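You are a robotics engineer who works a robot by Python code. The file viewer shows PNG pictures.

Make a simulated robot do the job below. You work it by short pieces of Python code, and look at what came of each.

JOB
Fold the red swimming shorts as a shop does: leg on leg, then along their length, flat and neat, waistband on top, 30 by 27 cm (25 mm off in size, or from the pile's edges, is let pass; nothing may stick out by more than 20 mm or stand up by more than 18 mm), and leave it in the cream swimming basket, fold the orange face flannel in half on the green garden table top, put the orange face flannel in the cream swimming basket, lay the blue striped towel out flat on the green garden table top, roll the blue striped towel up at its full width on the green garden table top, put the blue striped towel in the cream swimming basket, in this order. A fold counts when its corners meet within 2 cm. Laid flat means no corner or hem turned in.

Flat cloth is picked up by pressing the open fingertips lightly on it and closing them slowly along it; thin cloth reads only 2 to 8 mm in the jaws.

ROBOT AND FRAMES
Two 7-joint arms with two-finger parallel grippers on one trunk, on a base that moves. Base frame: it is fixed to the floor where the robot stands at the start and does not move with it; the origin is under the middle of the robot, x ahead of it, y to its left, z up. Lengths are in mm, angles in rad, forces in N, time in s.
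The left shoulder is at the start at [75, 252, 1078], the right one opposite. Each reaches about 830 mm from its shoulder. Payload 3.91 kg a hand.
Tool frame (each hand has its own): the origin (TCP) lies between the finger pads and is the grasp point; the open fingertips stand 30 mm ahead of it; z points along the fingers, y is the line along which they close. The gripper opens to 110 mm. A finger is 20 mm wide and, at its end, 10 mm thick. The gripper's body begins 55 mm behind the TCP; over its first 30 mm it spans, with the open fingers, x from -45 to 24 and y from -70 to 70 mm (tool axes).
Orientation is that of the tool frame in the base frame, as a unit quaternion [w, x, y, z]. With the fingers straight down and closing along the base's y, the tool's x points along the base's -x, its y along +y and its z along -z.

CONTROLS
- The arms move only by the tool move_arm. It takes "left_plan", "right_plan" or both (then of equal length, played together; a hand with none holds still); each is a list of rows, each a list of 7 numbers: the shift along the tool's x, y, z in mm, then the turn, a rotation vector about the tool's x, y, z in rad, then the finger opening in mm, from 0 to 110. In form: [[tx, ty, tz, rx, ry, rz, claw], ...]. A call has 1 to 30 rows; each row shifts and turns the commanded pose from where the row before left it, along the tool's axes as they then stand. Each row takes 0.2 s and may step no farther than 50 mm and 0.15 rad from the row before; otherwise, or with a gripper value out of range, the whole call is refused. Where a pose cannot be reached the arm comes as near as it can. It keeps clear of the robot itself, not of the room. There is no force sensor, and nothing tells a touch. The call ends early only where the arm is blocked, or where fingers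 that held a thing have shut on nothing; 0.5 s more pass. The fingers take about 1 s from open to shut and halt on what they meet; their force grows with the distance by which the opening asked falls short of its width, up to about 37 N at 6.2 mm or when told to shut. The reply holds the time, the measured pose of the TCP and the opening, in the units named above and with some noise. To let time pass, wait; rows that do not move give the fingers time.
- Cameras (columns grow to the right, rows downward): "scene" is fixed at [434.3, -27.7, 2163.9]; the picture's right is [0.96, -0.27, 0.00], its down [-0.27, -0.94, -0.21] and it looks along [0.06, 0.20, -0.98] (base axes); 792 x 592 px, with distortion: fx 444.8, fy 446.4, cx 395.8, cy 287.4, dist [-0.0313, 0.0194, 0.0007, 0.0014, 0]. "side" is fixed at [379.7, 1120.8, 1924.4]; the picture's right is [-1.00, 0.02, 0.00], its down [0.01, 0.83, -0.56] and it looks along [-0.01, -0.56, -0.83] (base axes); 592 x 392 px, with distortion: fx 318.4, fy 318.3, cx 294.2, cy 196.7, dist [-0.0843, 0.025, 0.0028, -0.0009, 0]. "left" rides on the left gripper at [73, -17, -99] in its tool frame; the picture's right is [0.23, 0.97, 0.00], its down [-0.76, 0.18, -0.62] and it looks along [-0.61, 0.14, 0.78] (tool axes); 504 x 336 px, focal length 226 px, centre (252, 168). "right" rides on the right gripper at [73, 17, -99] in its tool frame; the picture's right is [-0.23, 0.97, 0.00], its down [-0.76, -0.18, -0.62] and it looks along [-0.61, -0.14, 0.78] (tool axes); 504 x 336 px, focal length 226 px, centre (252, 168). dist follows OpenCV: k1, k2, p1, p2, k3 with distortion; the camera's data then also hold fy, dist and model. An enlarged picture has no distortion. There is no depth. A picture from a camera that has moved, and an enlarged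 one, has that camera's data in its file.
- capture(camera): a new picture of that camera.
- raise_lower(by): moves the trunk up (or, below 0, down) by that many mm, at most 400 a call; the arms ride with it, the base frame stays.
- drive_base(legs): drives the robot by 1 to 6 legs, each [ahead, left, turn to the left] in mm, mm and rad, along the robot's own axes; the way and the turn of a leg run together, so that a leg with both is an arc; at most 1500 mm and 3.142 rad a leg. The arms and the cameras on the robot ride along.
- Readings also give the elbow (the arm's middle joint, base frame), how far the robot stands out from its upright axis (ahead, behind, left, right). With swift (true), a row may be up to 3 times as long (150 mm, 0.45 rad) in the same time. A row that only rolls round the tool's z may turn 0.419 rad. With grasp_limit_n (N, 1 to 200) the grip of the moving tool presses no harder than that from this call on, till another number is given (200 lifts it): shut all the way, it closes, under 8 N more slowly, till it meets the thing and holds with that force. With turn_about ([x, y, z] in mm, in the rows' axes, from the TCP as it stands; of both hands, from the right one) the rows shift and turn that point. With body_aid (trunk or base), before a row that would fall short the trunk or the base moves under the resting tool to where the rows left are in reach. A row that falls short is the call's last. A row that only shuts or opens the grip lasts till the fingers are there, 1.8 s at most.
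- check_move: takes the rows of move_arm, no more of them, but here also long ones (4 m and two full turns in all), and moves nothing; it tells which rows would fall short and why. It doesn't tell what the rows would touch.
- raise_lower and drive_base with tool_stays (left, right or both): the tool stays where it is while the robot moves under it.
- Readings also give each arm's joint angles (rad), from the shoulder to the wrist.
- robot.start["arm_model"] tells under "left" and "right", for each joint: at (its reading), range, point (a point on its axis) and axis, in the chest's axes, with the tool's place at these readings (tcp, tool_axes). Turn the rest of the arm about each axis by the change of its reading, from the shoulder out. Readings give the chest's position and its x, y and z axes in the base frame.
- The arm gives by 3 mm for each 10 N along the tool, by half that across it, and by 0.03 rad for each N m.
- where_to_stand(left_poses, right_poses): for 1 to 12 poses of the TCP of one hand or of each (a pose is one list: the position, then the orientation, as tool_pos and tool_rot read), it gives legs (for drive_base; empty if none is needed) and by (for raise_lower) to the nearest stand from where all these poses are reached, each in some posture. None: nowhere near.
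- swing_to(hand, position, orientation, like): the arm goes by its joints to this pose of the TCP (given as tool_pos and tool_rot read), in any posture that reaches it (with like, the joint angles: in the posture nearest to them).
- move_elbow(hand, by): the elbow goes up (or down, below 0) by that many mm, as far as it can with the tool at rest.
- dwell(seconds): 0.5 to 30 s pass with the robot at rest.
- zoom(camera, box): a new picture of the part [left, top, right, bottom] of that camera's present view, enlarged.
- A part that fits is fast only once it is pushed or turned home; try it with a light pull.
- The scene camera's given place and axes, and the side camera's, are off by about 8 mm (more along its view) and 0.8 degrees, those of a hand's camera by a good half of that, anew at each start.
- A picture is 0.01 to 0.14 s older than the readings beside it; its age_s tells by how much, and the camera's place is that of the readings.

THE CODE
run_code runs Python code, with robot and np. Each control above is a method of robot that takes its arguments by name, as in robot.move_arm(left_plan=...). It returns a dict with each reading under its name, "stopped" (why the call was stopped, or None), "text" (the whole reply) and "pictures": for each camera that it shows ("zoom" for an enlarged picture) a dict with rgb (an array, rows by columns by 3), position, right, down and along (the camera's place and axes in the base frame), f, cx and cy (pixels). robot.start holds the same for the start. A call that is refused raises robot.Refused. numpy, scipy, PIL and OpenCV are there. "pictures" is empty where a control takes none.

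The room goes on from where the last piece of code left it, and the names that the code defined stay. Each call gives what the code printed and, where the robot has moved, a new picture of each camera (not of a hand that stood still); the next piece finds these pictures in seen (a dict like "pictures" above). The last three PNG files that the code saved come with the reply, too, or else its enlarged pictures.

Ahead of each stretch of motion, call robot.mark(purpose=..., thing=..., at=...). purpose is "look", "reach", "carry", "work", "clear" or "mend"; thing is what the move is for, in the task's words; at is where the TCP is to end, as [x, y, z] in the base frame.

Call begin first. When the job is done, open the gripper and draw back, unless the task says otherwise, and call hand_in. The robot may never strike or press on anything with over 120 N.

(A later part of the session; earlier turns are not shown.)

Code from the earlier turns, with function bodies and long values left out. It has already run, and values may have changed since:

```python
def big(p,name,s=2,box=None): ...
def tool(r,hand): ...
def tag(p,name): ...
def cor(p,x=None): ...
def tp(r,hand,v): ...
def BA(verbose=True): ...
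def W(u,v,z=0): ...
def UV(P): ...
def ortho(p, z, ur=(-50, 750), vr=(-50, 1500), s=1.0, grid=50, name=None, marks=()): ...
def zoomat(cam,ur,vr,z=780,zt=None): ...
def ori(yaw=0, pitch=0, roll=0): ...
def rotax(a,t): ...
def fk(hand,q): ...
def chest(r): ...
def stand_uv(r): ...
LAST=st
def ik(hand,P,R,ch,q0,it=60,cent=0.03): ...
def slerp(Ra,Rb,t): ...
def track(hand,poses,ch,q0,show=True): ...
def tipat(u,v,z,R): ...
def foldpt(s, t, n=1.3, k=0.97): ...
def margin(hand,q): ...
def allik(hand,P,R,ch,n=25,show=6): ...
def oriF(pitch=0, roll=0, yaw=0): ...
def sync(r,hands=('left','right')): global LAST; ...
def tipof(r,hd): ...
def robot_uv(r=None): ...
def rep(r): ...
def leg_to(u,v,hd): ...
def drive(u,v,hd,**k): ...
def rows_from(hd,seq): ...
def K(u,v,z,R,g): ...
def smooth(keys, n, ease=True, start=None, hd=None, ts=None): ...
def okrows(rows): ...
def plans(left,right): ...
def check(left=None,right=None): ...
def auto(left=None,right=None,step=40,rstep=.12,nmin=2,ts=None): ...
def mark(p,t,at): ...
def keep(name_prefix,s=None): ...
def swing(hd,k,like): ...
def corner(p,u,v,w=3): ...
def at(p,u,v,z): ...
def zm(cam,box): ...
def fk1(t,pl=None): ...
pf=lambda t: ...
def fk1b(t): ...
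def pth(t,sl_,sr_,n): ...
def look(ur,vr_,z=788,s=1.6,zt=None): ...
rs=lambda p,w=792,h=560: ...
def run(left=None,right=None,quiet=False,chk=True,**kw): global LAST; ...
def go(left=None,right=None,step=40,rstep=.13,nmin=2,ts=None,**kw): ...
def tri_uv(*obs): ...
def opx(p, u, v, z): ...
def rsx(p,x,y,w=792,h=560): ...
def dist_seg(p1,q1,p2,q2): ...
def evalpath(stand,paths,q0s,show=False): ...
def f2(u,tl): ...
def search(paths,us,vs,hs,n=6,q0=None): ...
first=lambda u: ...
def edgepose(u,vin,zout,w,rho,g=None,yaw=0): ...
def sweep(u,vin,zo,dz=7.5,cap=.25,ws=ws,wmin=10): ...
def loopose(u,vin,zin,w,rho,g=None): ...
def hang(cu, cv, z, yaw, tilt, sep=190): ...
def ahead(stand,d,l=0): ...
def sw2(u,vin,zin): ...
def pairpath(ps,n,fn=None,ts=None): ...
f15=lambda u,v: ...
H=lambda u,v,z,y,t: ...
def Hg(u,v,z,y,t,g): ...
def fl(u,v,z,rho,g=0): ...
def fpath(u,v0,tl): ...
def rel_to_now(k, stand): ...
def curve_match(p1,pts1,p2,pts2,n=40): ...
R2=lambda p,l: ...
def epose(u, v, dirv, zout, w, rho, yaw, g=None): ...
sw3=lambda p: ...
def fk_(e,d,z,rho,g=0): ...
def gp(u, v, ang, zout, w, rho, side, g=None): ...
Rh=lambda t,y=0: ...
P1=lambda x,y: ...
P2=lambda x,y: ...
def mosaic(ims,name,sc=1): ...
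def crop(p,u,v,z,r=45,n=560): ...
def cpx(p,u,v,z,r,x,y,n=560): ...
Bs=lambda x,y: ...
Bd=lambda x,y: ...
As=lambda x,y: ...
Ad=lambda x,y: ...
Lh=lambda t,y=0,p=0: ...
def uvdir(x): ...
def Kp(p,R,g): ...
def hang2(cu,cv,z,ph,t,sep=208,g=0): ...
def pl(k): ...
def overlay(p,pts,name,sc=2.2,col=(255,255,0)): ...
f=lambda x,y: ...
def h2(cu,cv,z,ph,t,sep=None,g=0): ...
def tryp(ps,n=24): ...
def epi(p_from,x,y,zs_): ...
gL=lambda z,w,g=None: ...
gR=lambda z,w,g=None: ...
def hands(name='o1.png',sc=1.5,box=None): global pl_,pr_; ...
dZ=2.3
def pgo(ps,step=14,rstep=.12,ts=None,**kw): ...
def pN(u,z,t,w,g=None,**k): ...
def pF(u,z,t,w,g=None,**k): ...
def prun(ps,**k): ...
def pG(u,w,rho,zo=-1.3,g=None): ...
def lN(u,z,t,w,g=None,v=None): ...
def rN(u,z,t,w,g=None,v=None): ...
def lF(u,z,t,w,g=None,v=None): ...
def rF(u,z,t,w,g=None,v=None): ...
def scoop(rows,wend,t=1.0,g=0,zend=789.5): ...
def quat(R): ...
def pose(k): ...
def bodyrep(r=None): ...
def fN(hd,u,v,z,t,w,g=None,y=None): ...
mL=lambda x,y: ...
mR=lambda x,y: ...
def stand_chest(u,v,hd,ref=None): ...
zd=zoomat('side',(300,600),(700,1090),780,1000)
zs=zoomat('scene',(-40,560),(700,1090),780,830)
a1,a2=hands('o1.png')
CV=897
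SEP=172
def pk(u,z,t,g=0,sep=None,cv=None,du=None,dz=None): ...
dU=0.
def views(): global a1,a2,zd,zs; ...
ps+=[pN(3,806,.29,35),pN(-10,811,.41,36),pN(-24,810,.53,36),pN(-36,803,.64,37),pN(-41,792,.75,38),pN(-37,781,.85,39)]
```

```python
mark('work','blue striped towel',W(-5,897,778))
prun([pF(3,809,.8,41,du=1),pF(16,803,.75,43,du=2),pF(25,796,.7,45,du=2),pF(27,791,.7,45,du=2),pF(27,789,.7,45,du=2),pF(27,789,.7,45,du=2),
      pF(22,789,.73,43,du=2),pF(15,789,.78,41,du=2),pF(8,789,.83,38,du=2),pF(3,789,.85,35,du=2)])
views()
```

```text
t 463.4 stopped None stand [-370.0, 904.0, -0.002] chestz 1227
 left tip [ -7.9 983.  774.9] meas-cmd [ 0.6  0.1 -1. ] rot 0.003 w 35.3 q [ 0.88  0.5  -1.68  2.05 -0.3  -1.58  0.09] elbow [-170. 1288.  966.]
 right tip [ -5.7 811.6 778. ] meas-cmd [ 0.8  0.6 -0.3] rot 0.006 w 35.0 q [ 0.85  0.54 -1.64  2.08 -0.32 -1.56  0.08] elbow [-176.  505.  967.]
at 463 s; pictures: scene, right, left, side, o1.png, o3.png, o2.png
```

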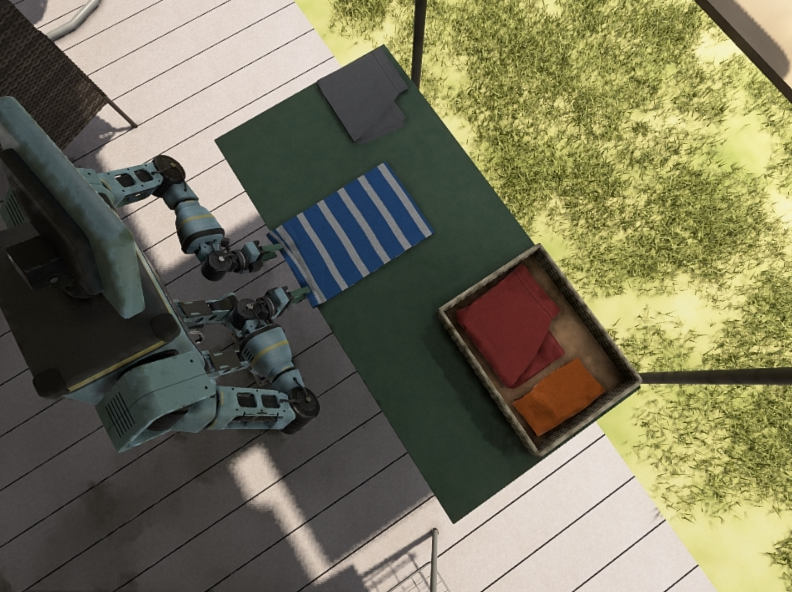

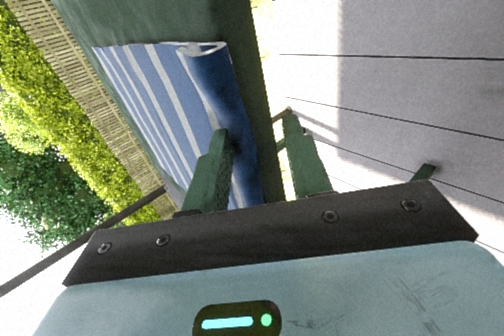

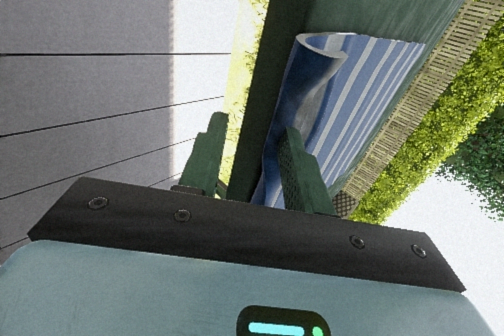

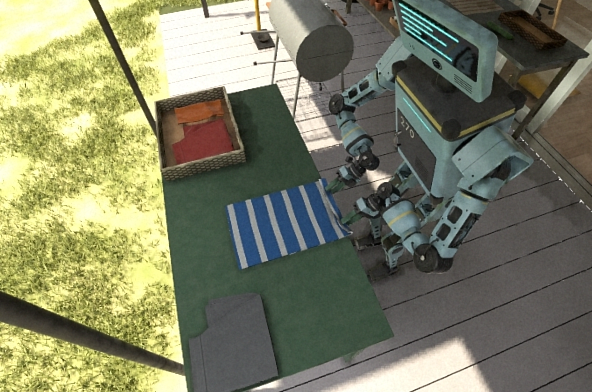

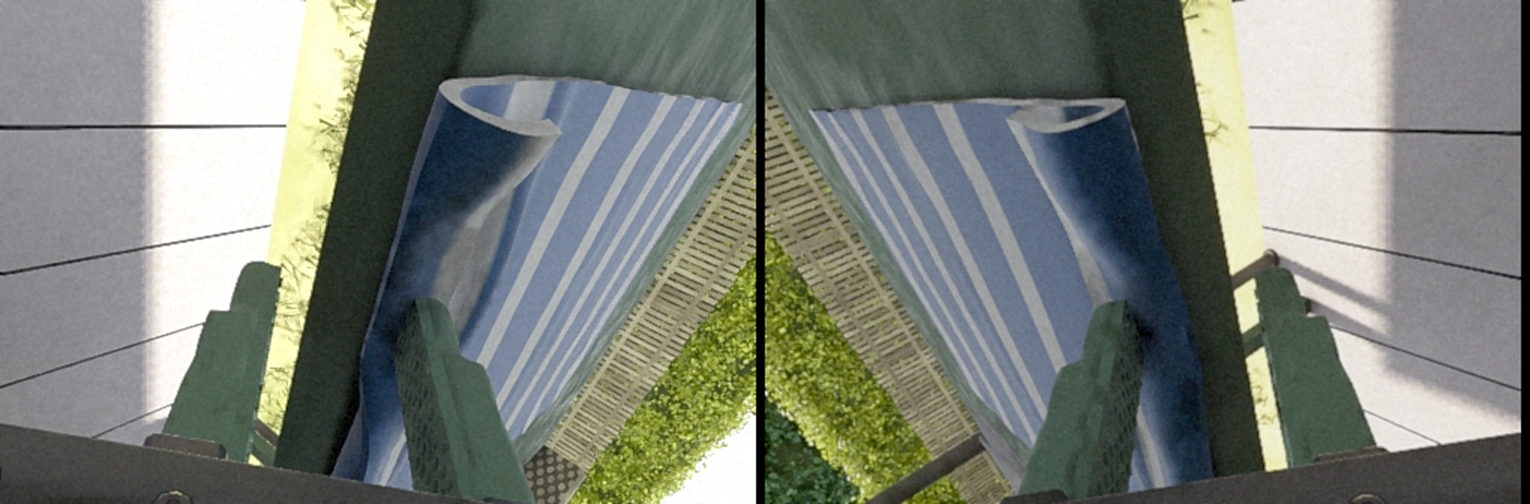

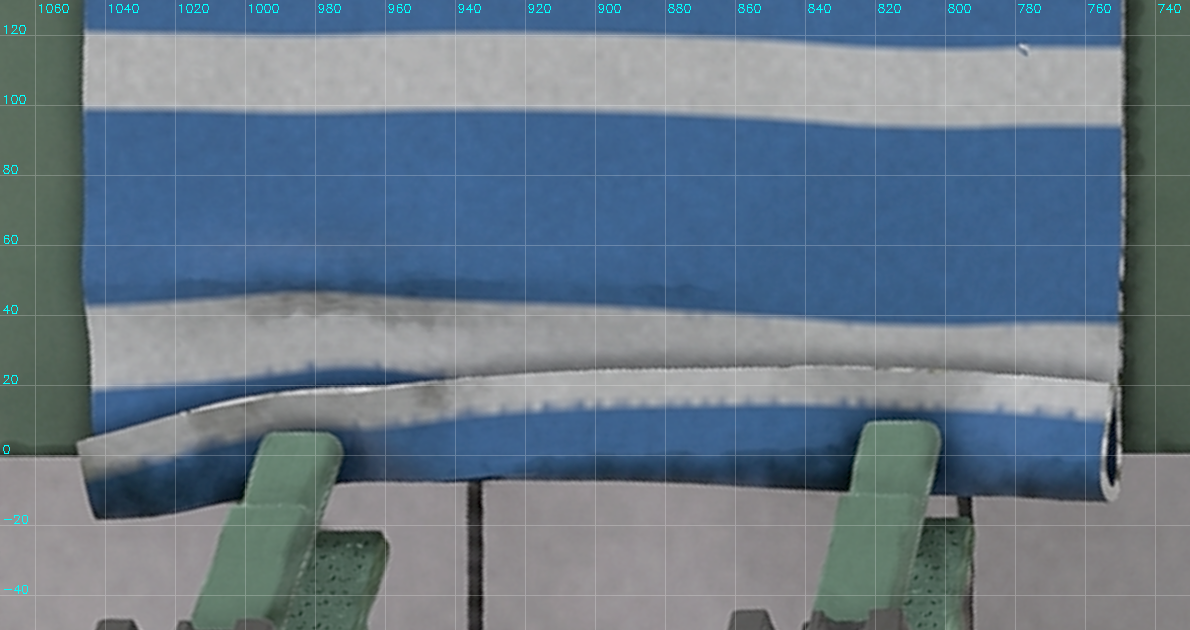

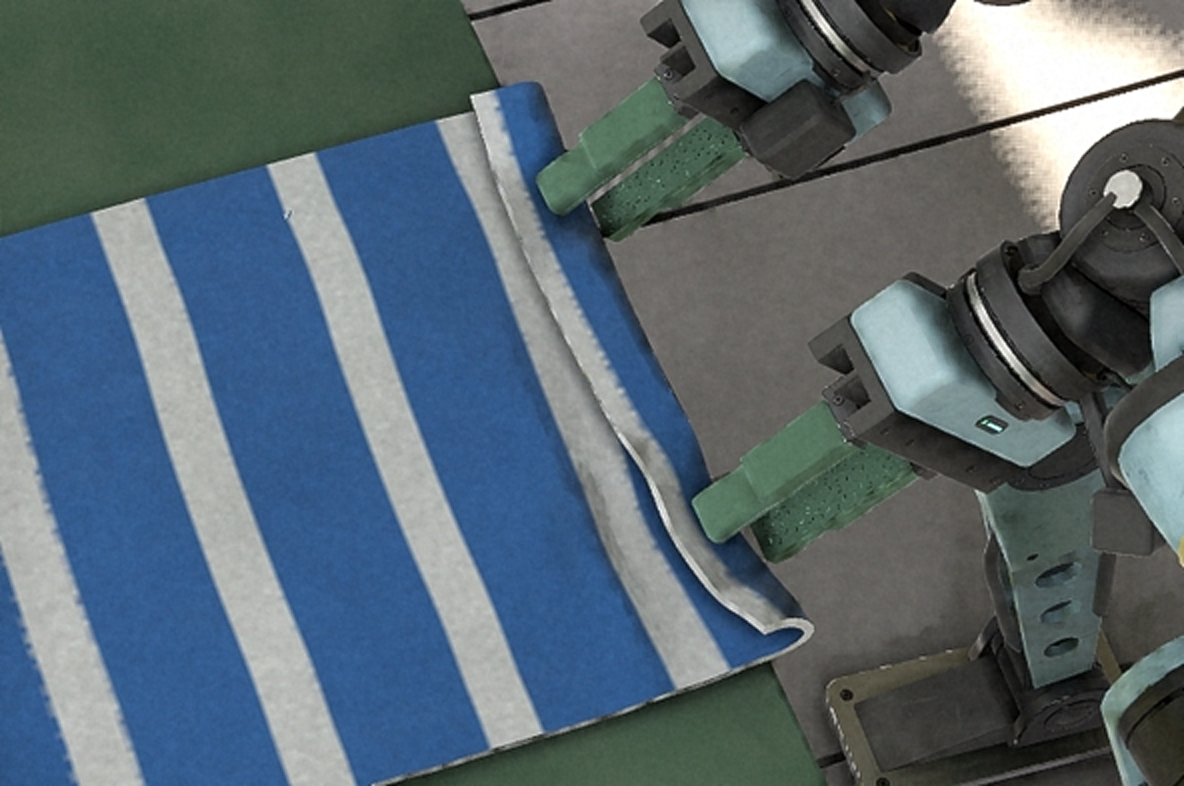

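```python
prun([pF(2.5,789.5,.85,26,du=1.5),pF(2.5,790.3,.85,17,du=1),pF(2.5,791.3,.85,9,du=.5),pF(2.5,792.3,.85,5,0),pF(2.5,792.3,.85,5,0)])
a1,a2=hands('o4.png')
assert min(LAST['left_gripper_width'],LAST['right_gripper_width'])>2
mark('work','blue striped towel',W(24,897,800))
pgo([pk(-38,793,.75,du=1),pk(-31,807,.45,du=1),pk(-14,818,.1,du=1),pk(3,814,-.25,du=1),pk(17,806,-.53,du=1),pk(25,800,-.66,du=1)],step=16,rstep=.135,ts=[.2,.38,.56,.73,.88,1])
views()
```

```text
t 464.8 stopped None stand [-370.0, 904.0, -0.002] chestz 1227
 left tip [  1.4 983.1 789.5] meas-cmd [ 0.7 -0.  -0.8] rot 0.006 w 3.8 q [ 0.9   0.5  -1.65  2.08 -0.26 -1.59  0.06] elbow [-162. 1289.  971.]
 right tip [  1.3 810.9 792.9] meas-cmd [ 0.5 -0.1  0.2] rot 0.005 w 4.5 q [ 0.87  0.55 -1.61  2.11 -0.28 -1.57  0.04] elbow [-171.  504.  972.]
t 469.3 stopped None stand [-370.0, 904.0, -0.002] chestz 1227
 left tip [ 25.3 982.9 799.5] meas-cmd [ 0.3 -0.1 -0.5] rot 0.002 w 3.5 q [ 1.25  0.19 -1.3   1.06  1.48 -1.85 -0.7 ] elbow [ -60. 1189. 1041.]
 right tip [ 26.9 811.6 802.3] meas-cmd [0.8 0.4 0.1] rot 0.010 w 4.2 q [ 1.26  0.23 -1.31  1.1   1.51 -1.84 -0.7 ] elbow [ -57.  603. 1043.]
at 469 s; pictures: scene, right, left, side, o1.png, o3.png, o2.png
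```

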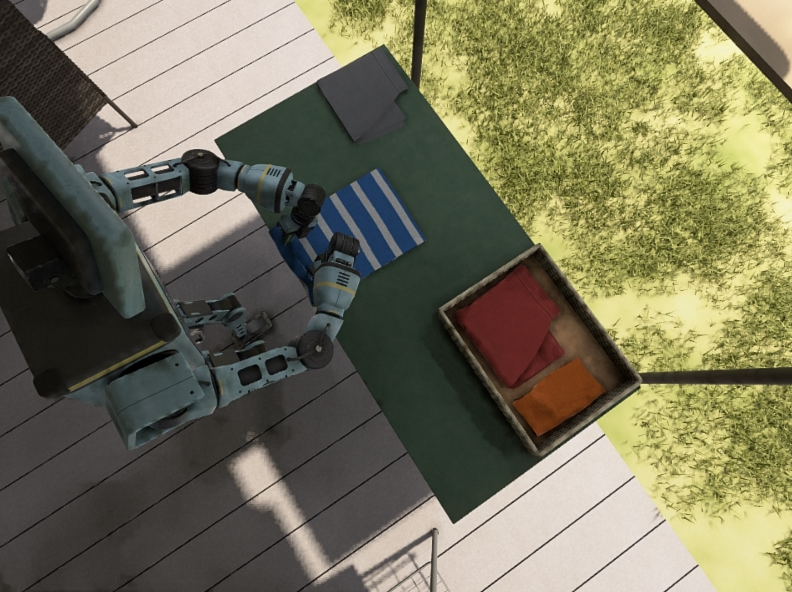

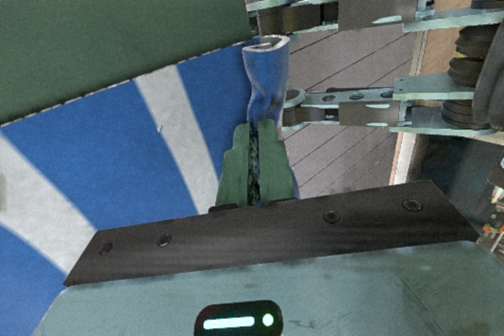

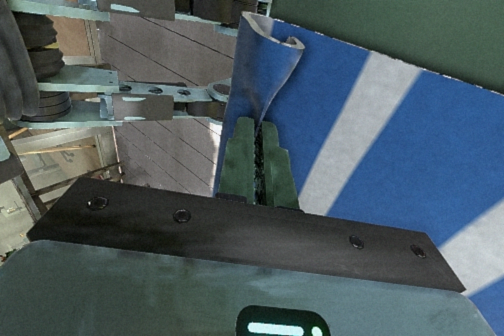

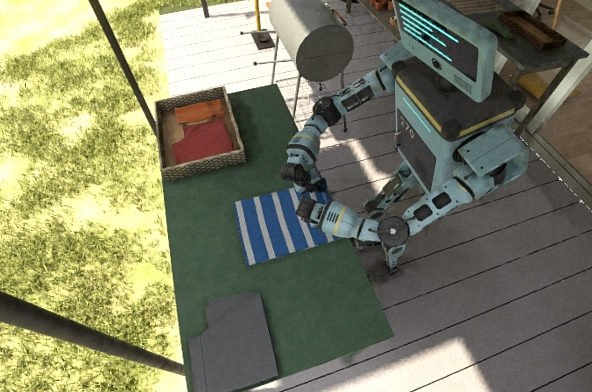

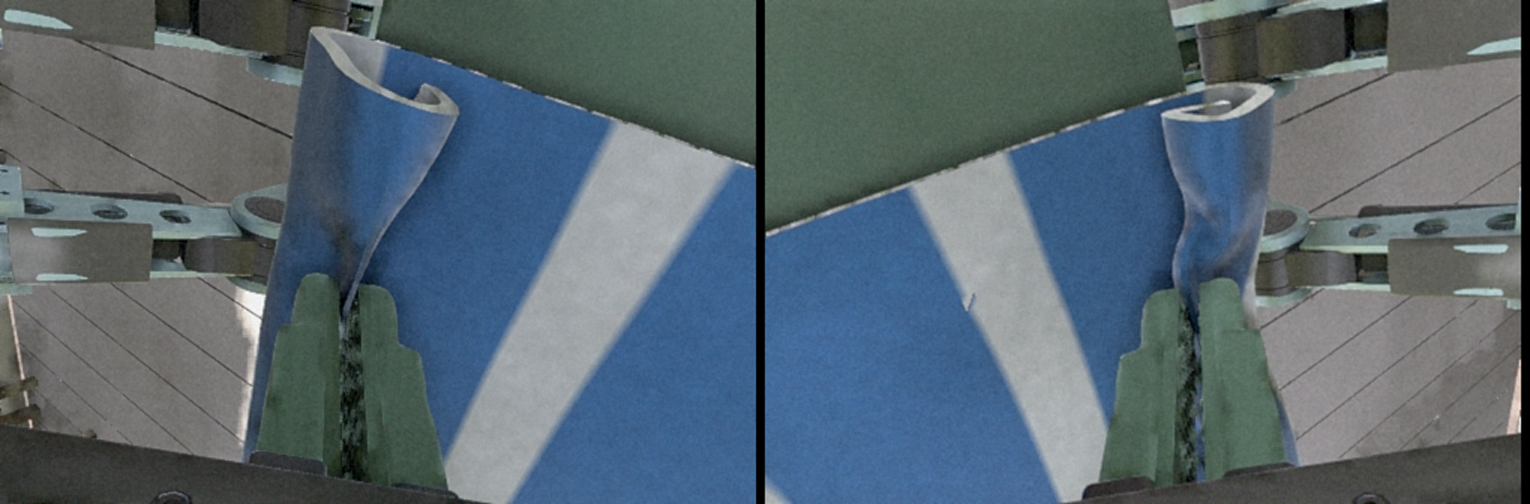

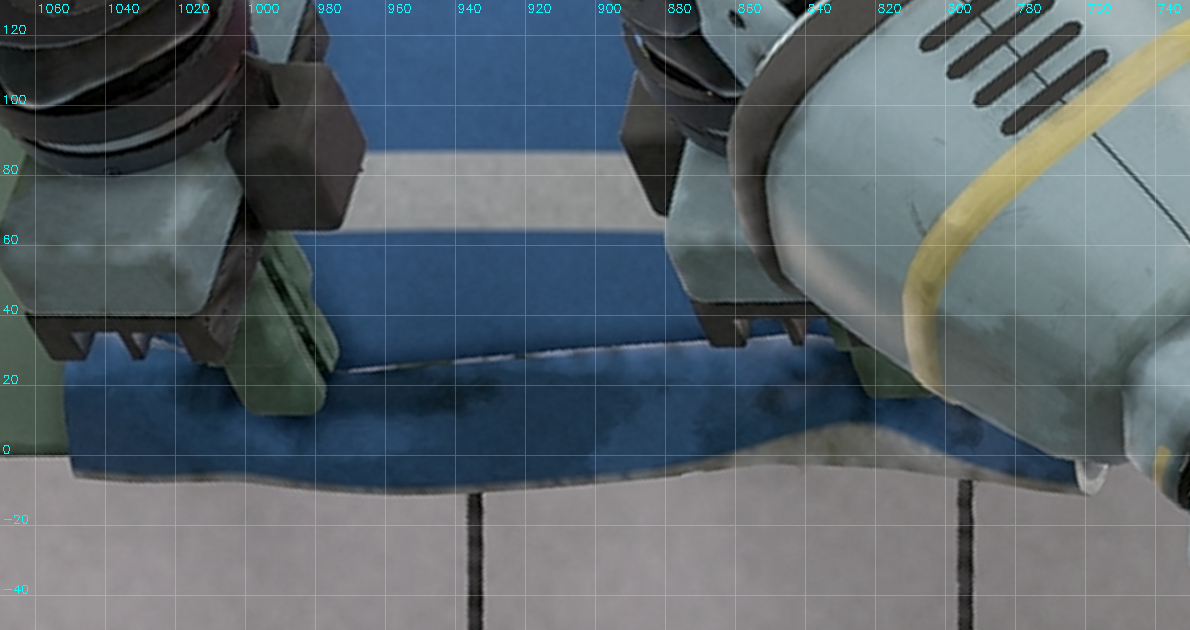

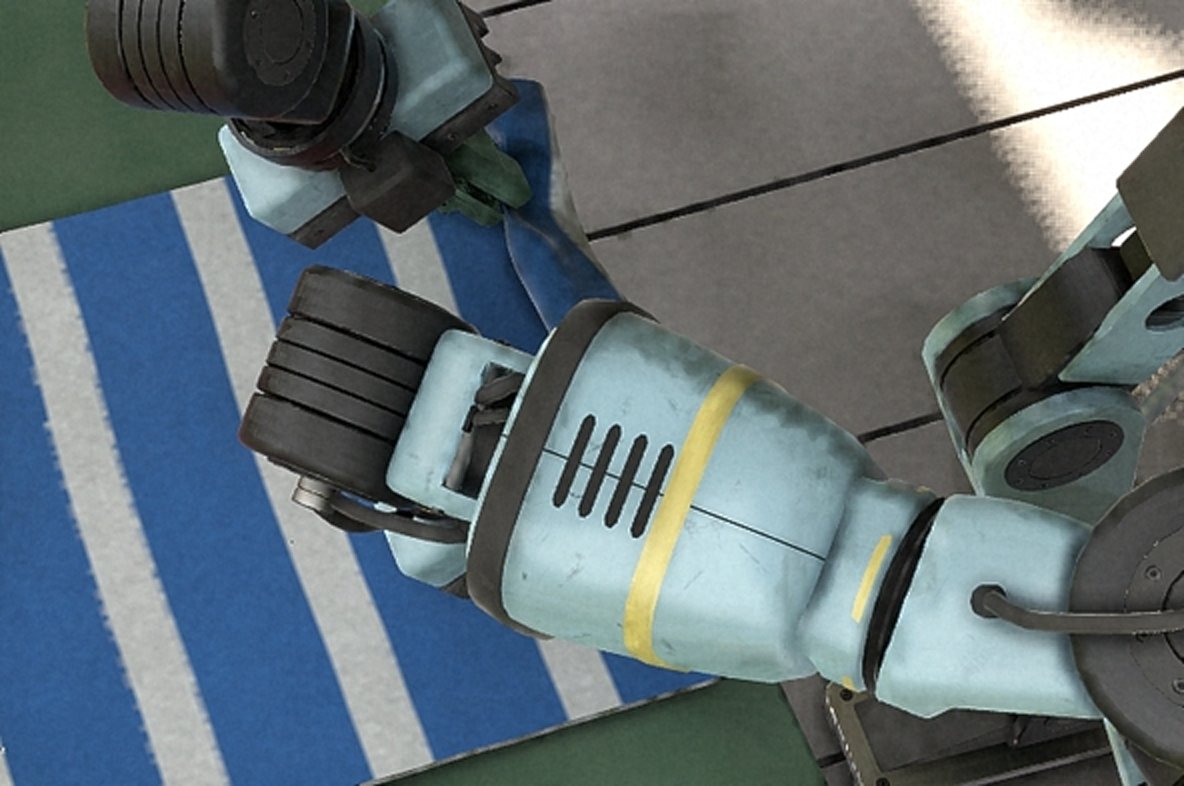

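```python
prun([pk(25,795.5,-.66,du=1,dz=1.5),pk(23.5,794.6,-.66,du=-.5,dz=1.5),pk(21,794.6,-.66,du=-2,dz=1.5),pk(19.5,794.6,-.66,du=-3.5,dz=1.5),pk(19.5,799,-.66,du=-3.5)])
mark('reach','blue striped towel',W(-20,897,790))
seq=[(18,806,-.6,12),(19,811,-.49,20),(20,814,-.37,27),(20,815,-.25,32),(18,816,-.12,35),(14,817,.01,36),(7,818,.14,37),(-3,819,.27,38),(-15,819,.4,39),(-28,814,.53,40),(-39,804,.65,41),(-42,791,.76,42),(-37,780,.85,43)]
dus=[-3.5,-3,-3,-2,-2,-1,0,0,0,0,0,0,0]
prun([pN(*s_,du=d_) for s_,d_ in zip(seq,dus)])
views()
```

```text
t 470.8 stopped None stand [-370.0, 904.0, -0.002] chestz 1228
 left tip [ 20.2 983.3 797.9] meas-cmd [ 0.7  0.3 -1.1] rot 0.002 w 3.5 q [ 1.24  0.19 -1.3   1.08  1.48 -1.84 -0.69] elbow [ -62. 1192. 1039.]
 right tip [ 16.4 811.2 800.6] meas-cmd [ 0.3  0.  -0.6] rot 0.010 w 4.2 q [ 1.26  0.26 -1.34  1.15  1.53 -1.81 -0.67] elbow [ -60.  595. 1044.]
t 473.9 stopped None stand [-370.0, 904.0, -0.002] chestz 1227
 left tip [-22.4 983.4 795.9] meas-cmd [ 0.3  0.4 -0.4] rot 0.004 w 41.6 q [ 1.06  0.47 -1.87  2.13 -0.21 -1.7   0.24] elbow [-129. 1282.  994.]
 right tip [-23.  811.5 798.4] meas-cmd [-0.1  0.5  0. ] rot 0.005 w 44.1 q [ 1.06  0.52 -1.86  2.17 -0.21 -1.69  0.24] elbow [-131.  512.  999.]
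at 474 s; pictures: scene, right, left, side, o1.png, o3.png, o2.png
```

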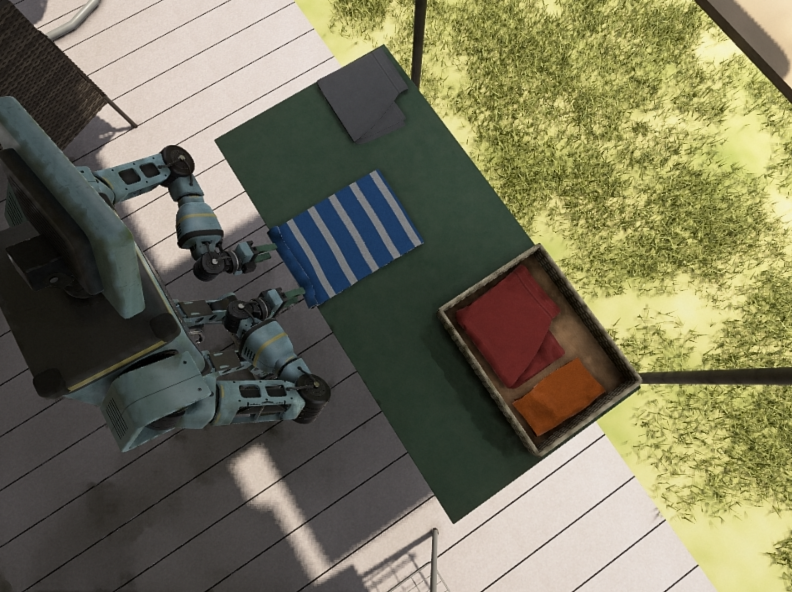

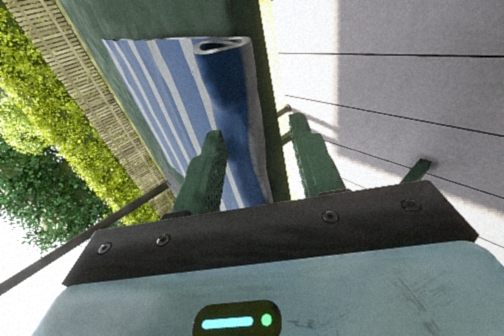

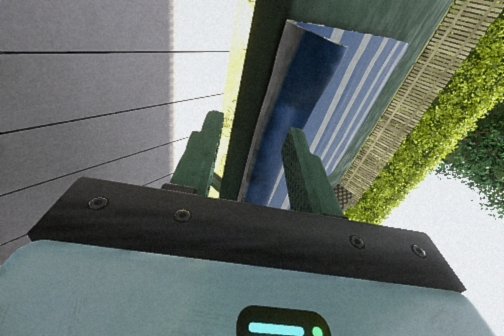

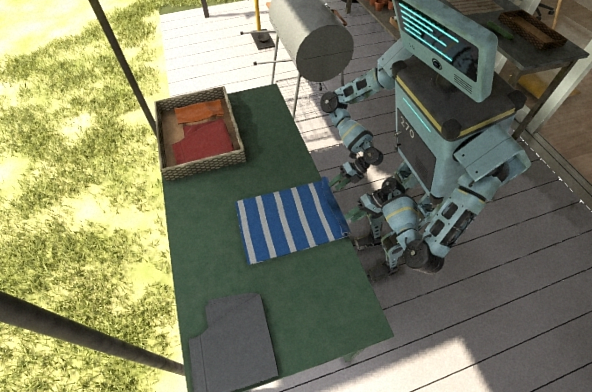

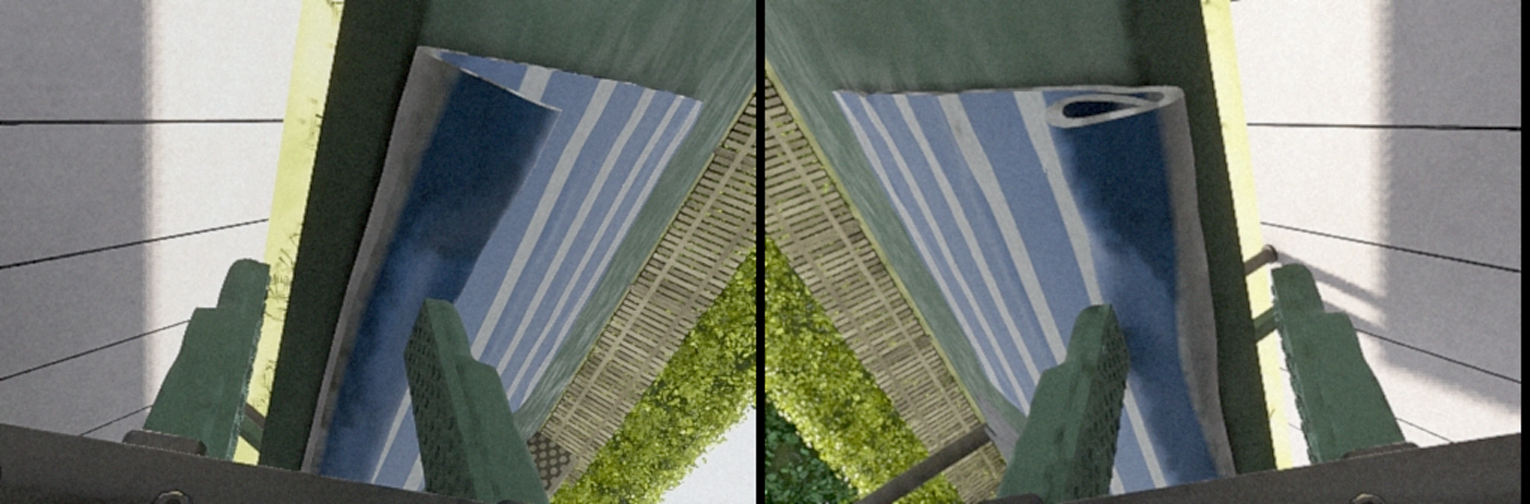

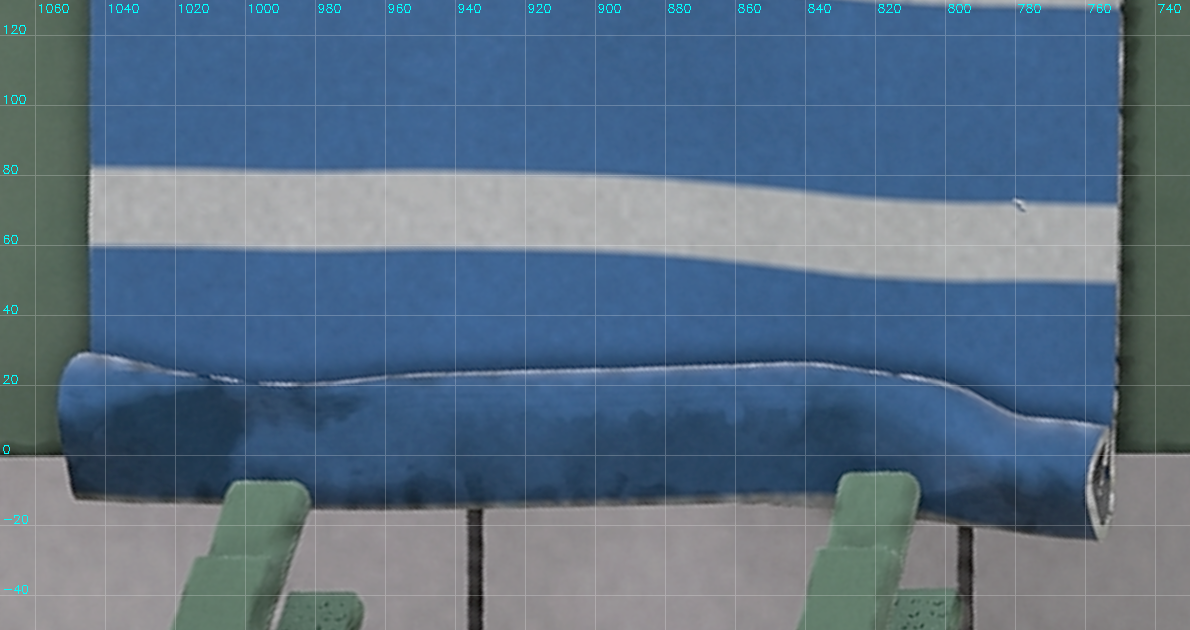

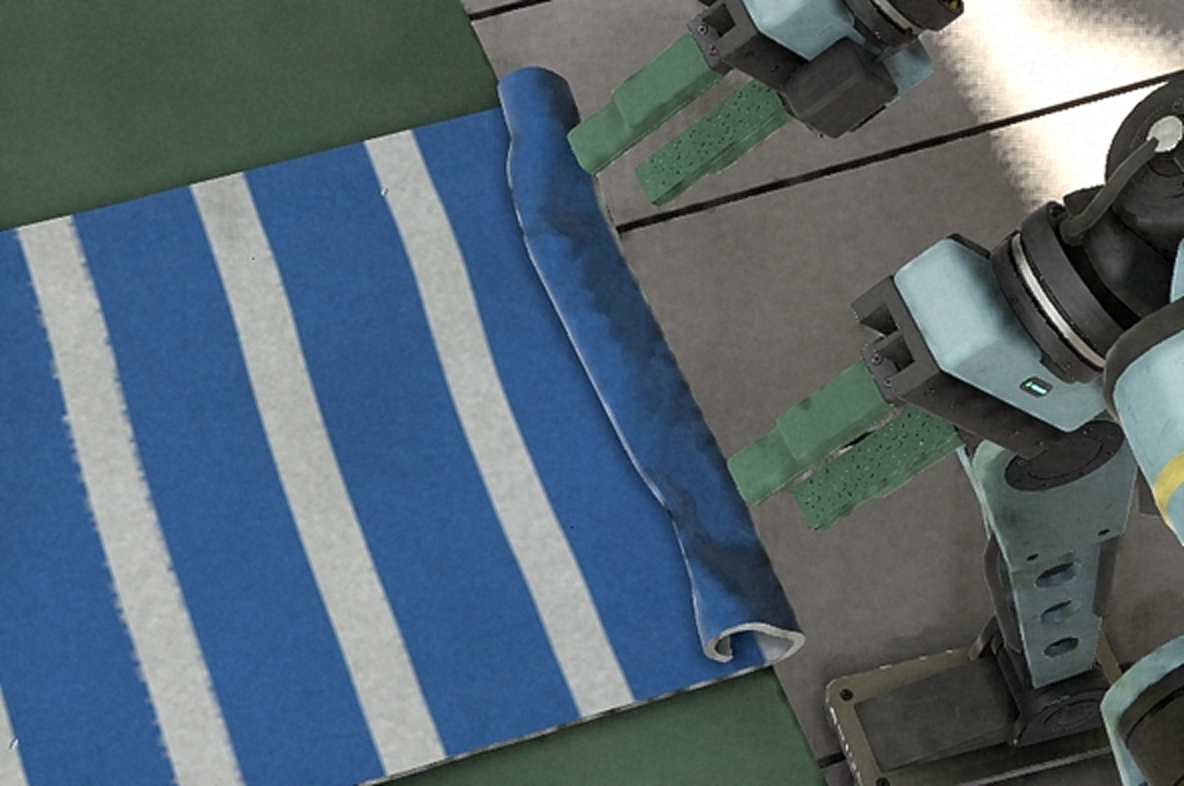

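```python
mark('reach','blue striped towel',W(1,897,792))
scoop([(-27,771,.93,48),(-13,769,1.0,49),(-4,773,1.0,44),(-3,780,1.0,35),(-2.5,785,1.0,25),(-1.5,788.5,1.0,14)],6)
a1,a2=hands('o4.png')
assert min(LAST['left_gripper_width'],LAST['right_gripper_width'])>2
mark('work','blue striped towel',W(24,897,803))
ks=[(-42,795,.85,6),(-35,809,.52,5),(-18,821,.14,3),(2,819,-.25,1),(17,811,-.55,0),(25,804,-.68,-1)]
pgo([pk(u_,z_,t_,du=du_) for u_,z_,t_,du_ in ks],step=17,rstep=.14,ts=[.2,.38,.55,.73,.88,1])
views()
```

```text
t 475.6 stopped None stand [-370.0, 904.0, -0.002] chestz 1227
 left tip [  1.5 983.6 791.3] meas-cmd [ 0.8  0.6 -0.8] rot 0.003 w 7.3 q [ 1.05  0.46 -1.91  2.04 -0.37 -1.66  0.28] elbow [-130. 1277.  990.]
 right tip [5.000e-01 8.107e+02 7.943e+02] meas-cmd [ 0.3 -0.4 -0.1] rot 0.005 w 6.6 q [ 1.06  0.5  -1.92  2.07 -0.38 -1.66  0.29] elbow [-130.  518.  996.]
t 480.1 stopped None stand [-370.0, 904.0, -0.002] chestz 1227
 left tip [ 25.2 983.1 803.8] meas-cmd [ 0.3  0.1 -0.2] rot 0.003 w 7.0 q [ 1.26  0.18 -1.3   1.04  1.5  -1.87 -0.71] elbow [ -58. 1187. 1042.]
 right tip [ 24.8 811.4 805.9] meas-cmd [ 0.8  0.4 -0.3] rot 0.007 w 5.9 q [ 1.28  0.23 -1.34  1.1   1.55 -1.84 -0.7 ] elbow [ -55.  604. 1048.]
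at 480 s; pictures: scene, right, left, side, o1.png, o3.png, o2.png
```

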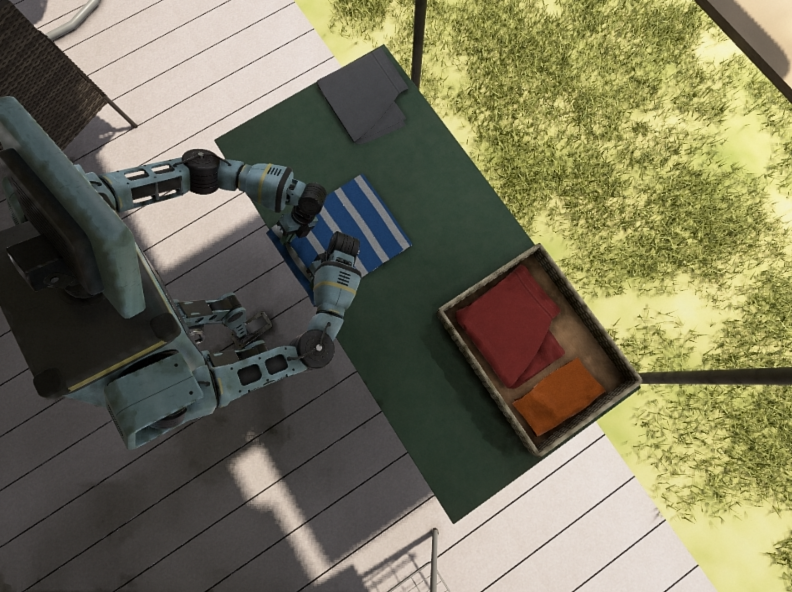

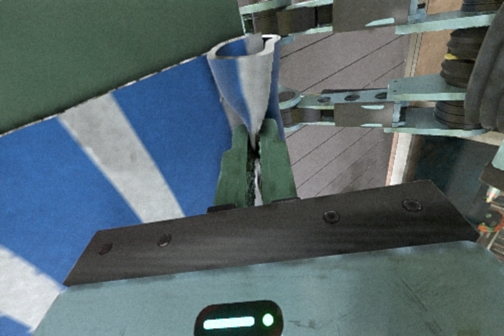

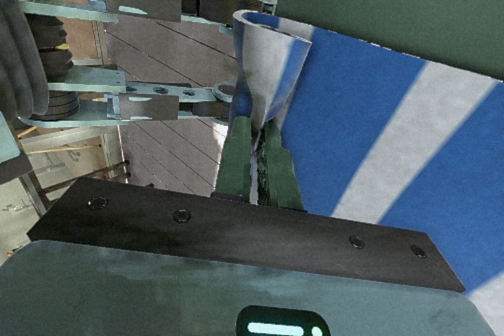

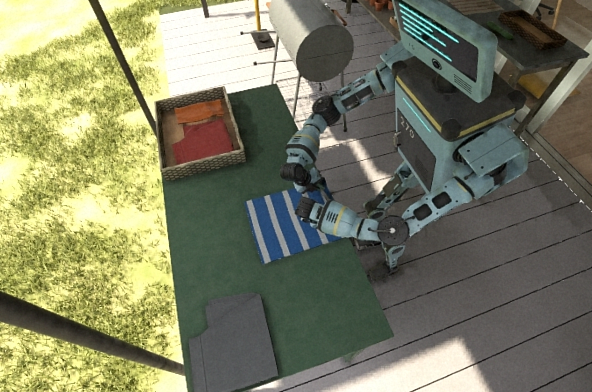

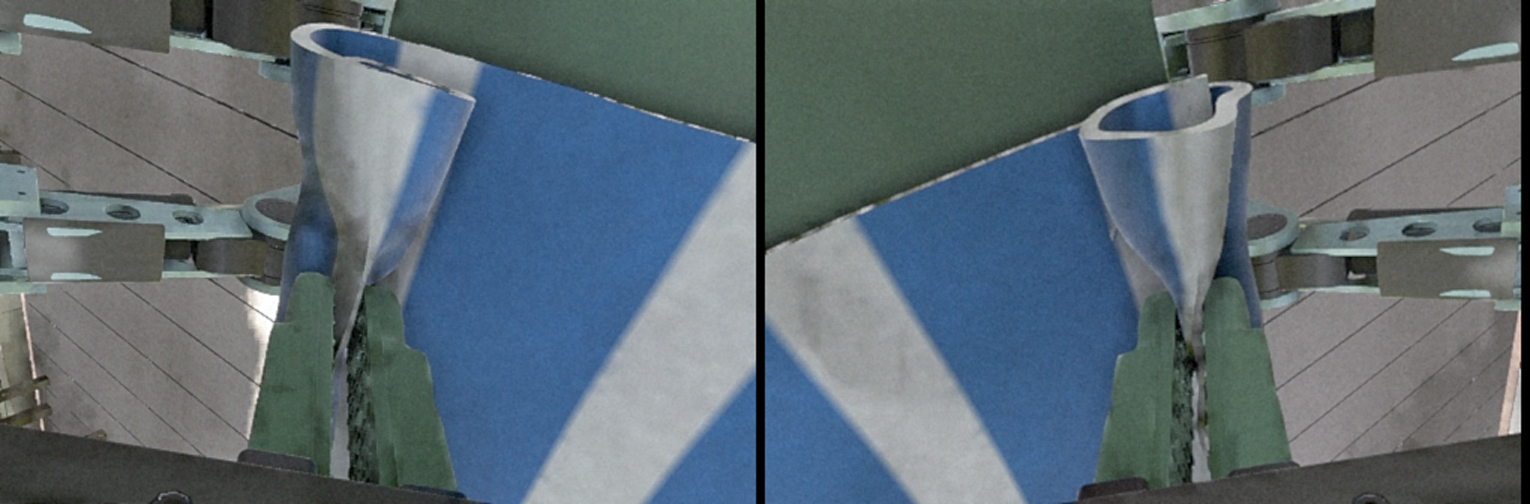

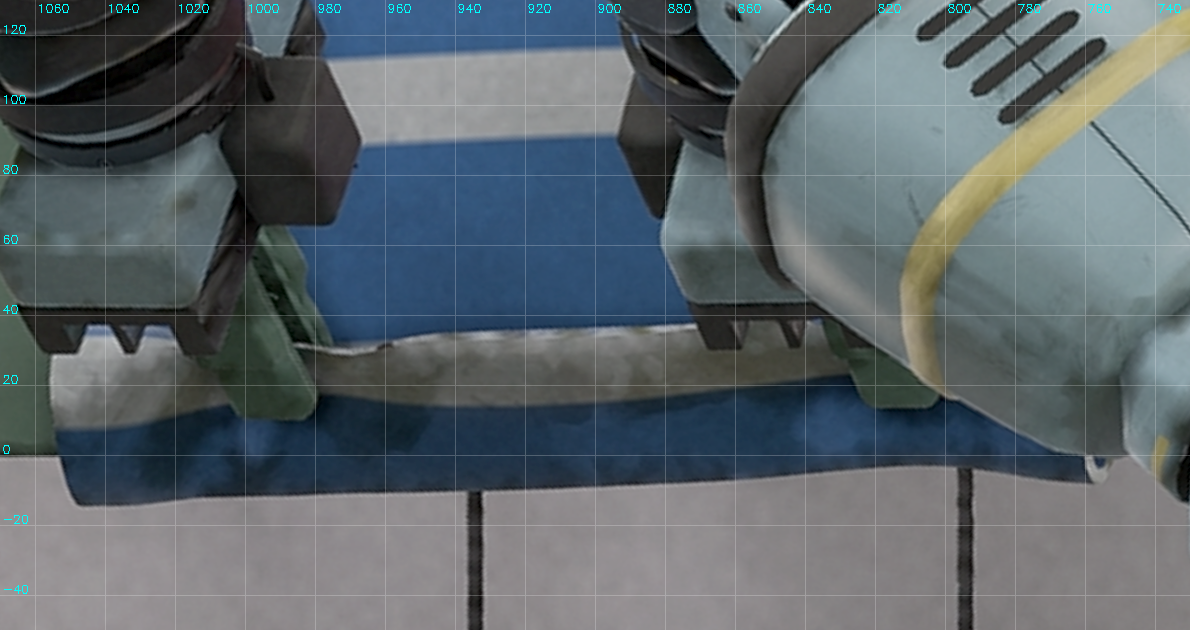

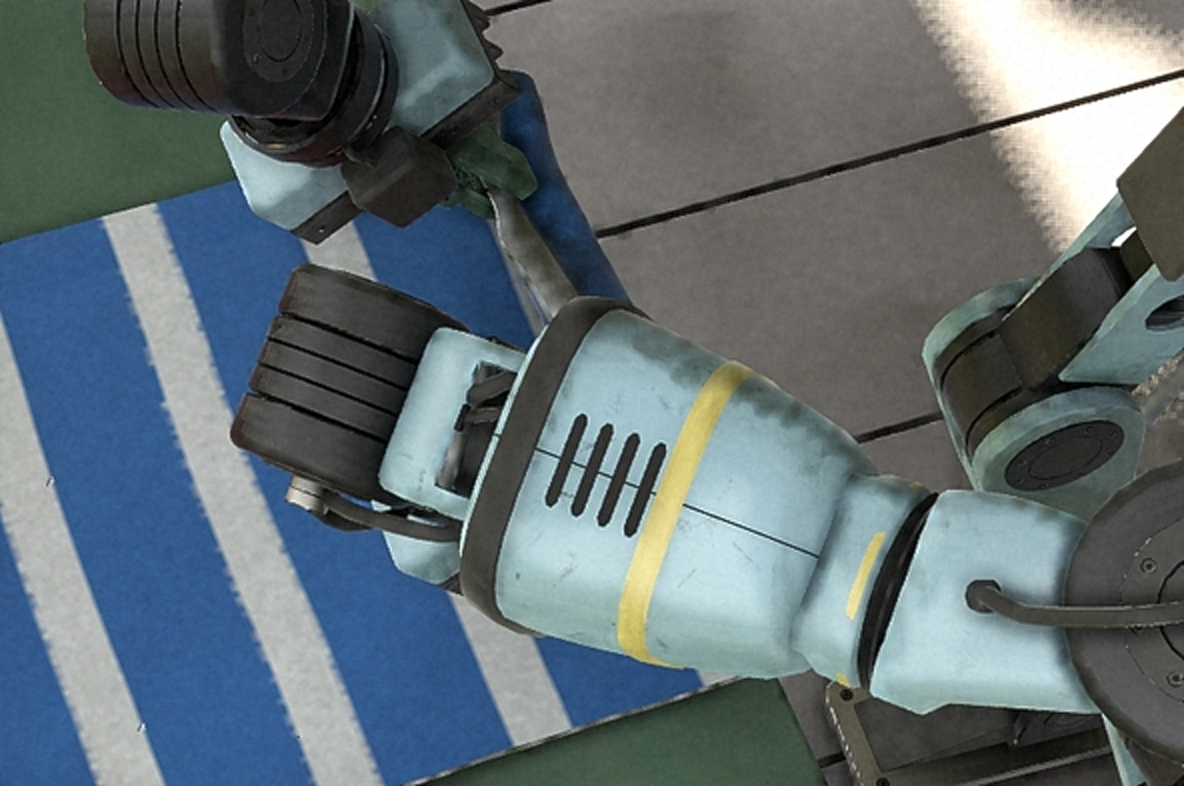

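```python
z3=zm('left',[215,0,335,80]);z4=zm('right',[190,20,300,94])
mosaic([z3['rgb'],z4['rgb']],'o1.png',1.5)
z5=zoomat('side',(-25,55),(1020,1060),780,830);z6=zoomat('scene',(-25,55),(735,775),780,830)
big(z5,'o2.png',1.3);big(z6,'o3.png',1)
```

```text
at 480 s; pictures: o1.png, o2.png, o3.png
```

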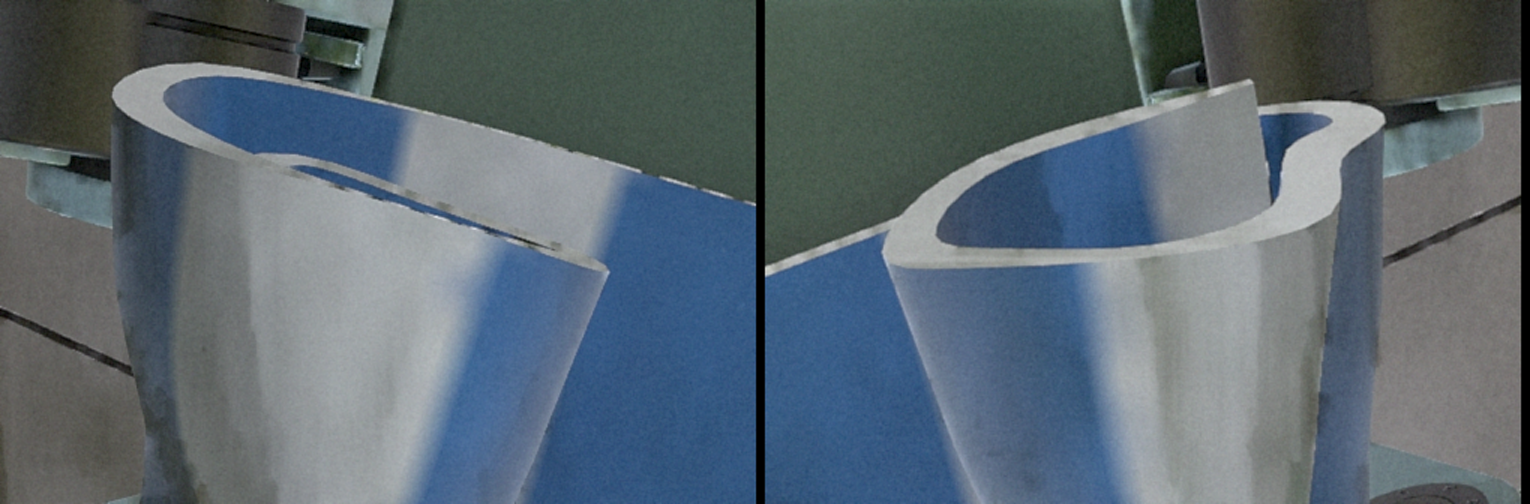

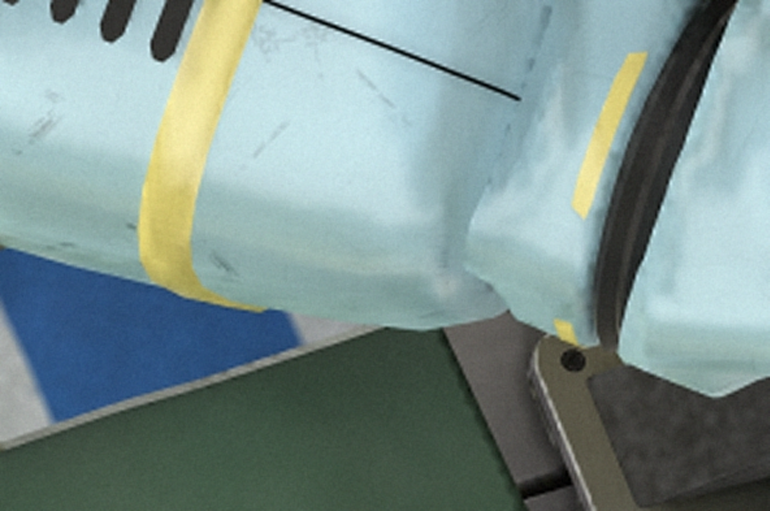

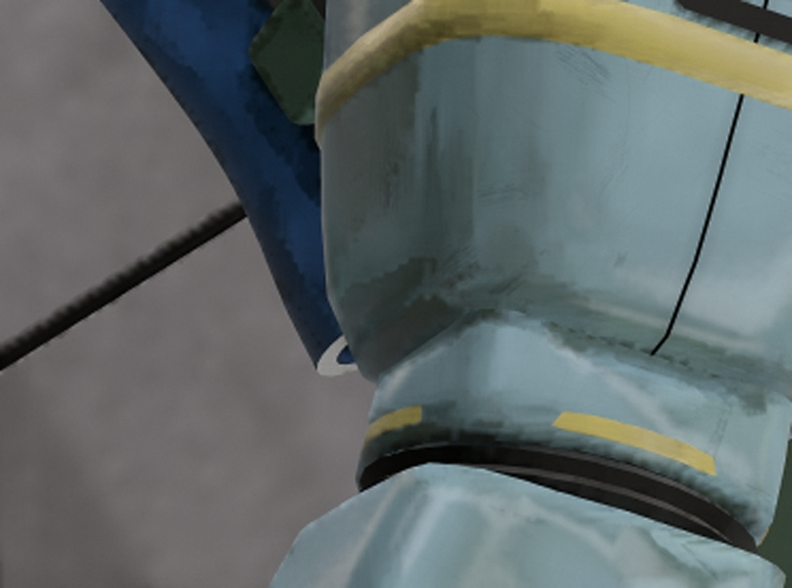

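```python
prun([pk(25,801,-.68,du=-1,dz=dZ-3),pk(24,800,-.68,du=-2,dz=dZ-4.7),pk(23,800,-.68,du=-5,dz=dZ-4.7),pk(22.5,800,-.68,du=-7.5,dz=dZ-4.7),pk(22.5,803,-.68,du=-7.5,dz=dZ-2)])
mark('reach','blue striped towel',W(-20,897,798))
seq=[(20,808,-.6,13),(21,814,-.49,21),(22,819,-.37,28),(22,823,-.25,33),(20,826,-.12,36),(15,828,.01,38),(7,829,.14,41),(-4,829,.27,43),(-17,826,.4,45),(-30,818,.53,47),(-40,806,.65,49),(-43,792,.76,50),(-38,780,.85,52)]
dus=[-7,-6,-5,-4,-3,-2,-1,0,0,0,0,0,0]
prun([pN(*s_,du=d_) for s_,d_ in zip(seq,dus)])
views()
```

```text
t 481.6 stopped None stand [-370.0, 904.0, -0.002] chestz 1226
 left tip [ 22.8 983.5 802.4] meas-cmd [ 0.3  0.5 -0.5] rot 0.004 w 6.6 q [ 1.26  0.18 -1.3   1.05  1.5  -1.86 -0.7 ] elbow [ -59. 1189. 1041.]
 right tip [ 15.8 810.9 802.7] meas-cmd [ 0.7 -0.2 -0.5] rot 0.007 w 5.9 q [ 1.26  0.25 -1.34  1.14  1.54 -1.83 -0.68] elbow [ -59.  597. 1043.]
t 485.4 stopped None stand [-370.0, 904.0, -0.002] chestz 1227
 left tip [-19.  983.8 798.7] meas-cmd [ 1.8  0.9 -0.8] rot 0.003 w 51.4 q [ 1.08  0.47 -1.87  2.14 -0.19 -1.7   0.25] elbow [-125. 1281.  998.]
 right tip [-20.9 810.9 801.7] meas-cmd [-0.2 -0.2 -0.2] rot 0.005 w 51.8 q [ 1.09  0.51 -1.89  2.17 -0.2  -1.7   0.26] elbow [-123.  514. 1004.]
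at 486 s; pictures: scene, right, left, side, o1.png, o3.png, o2.png
```

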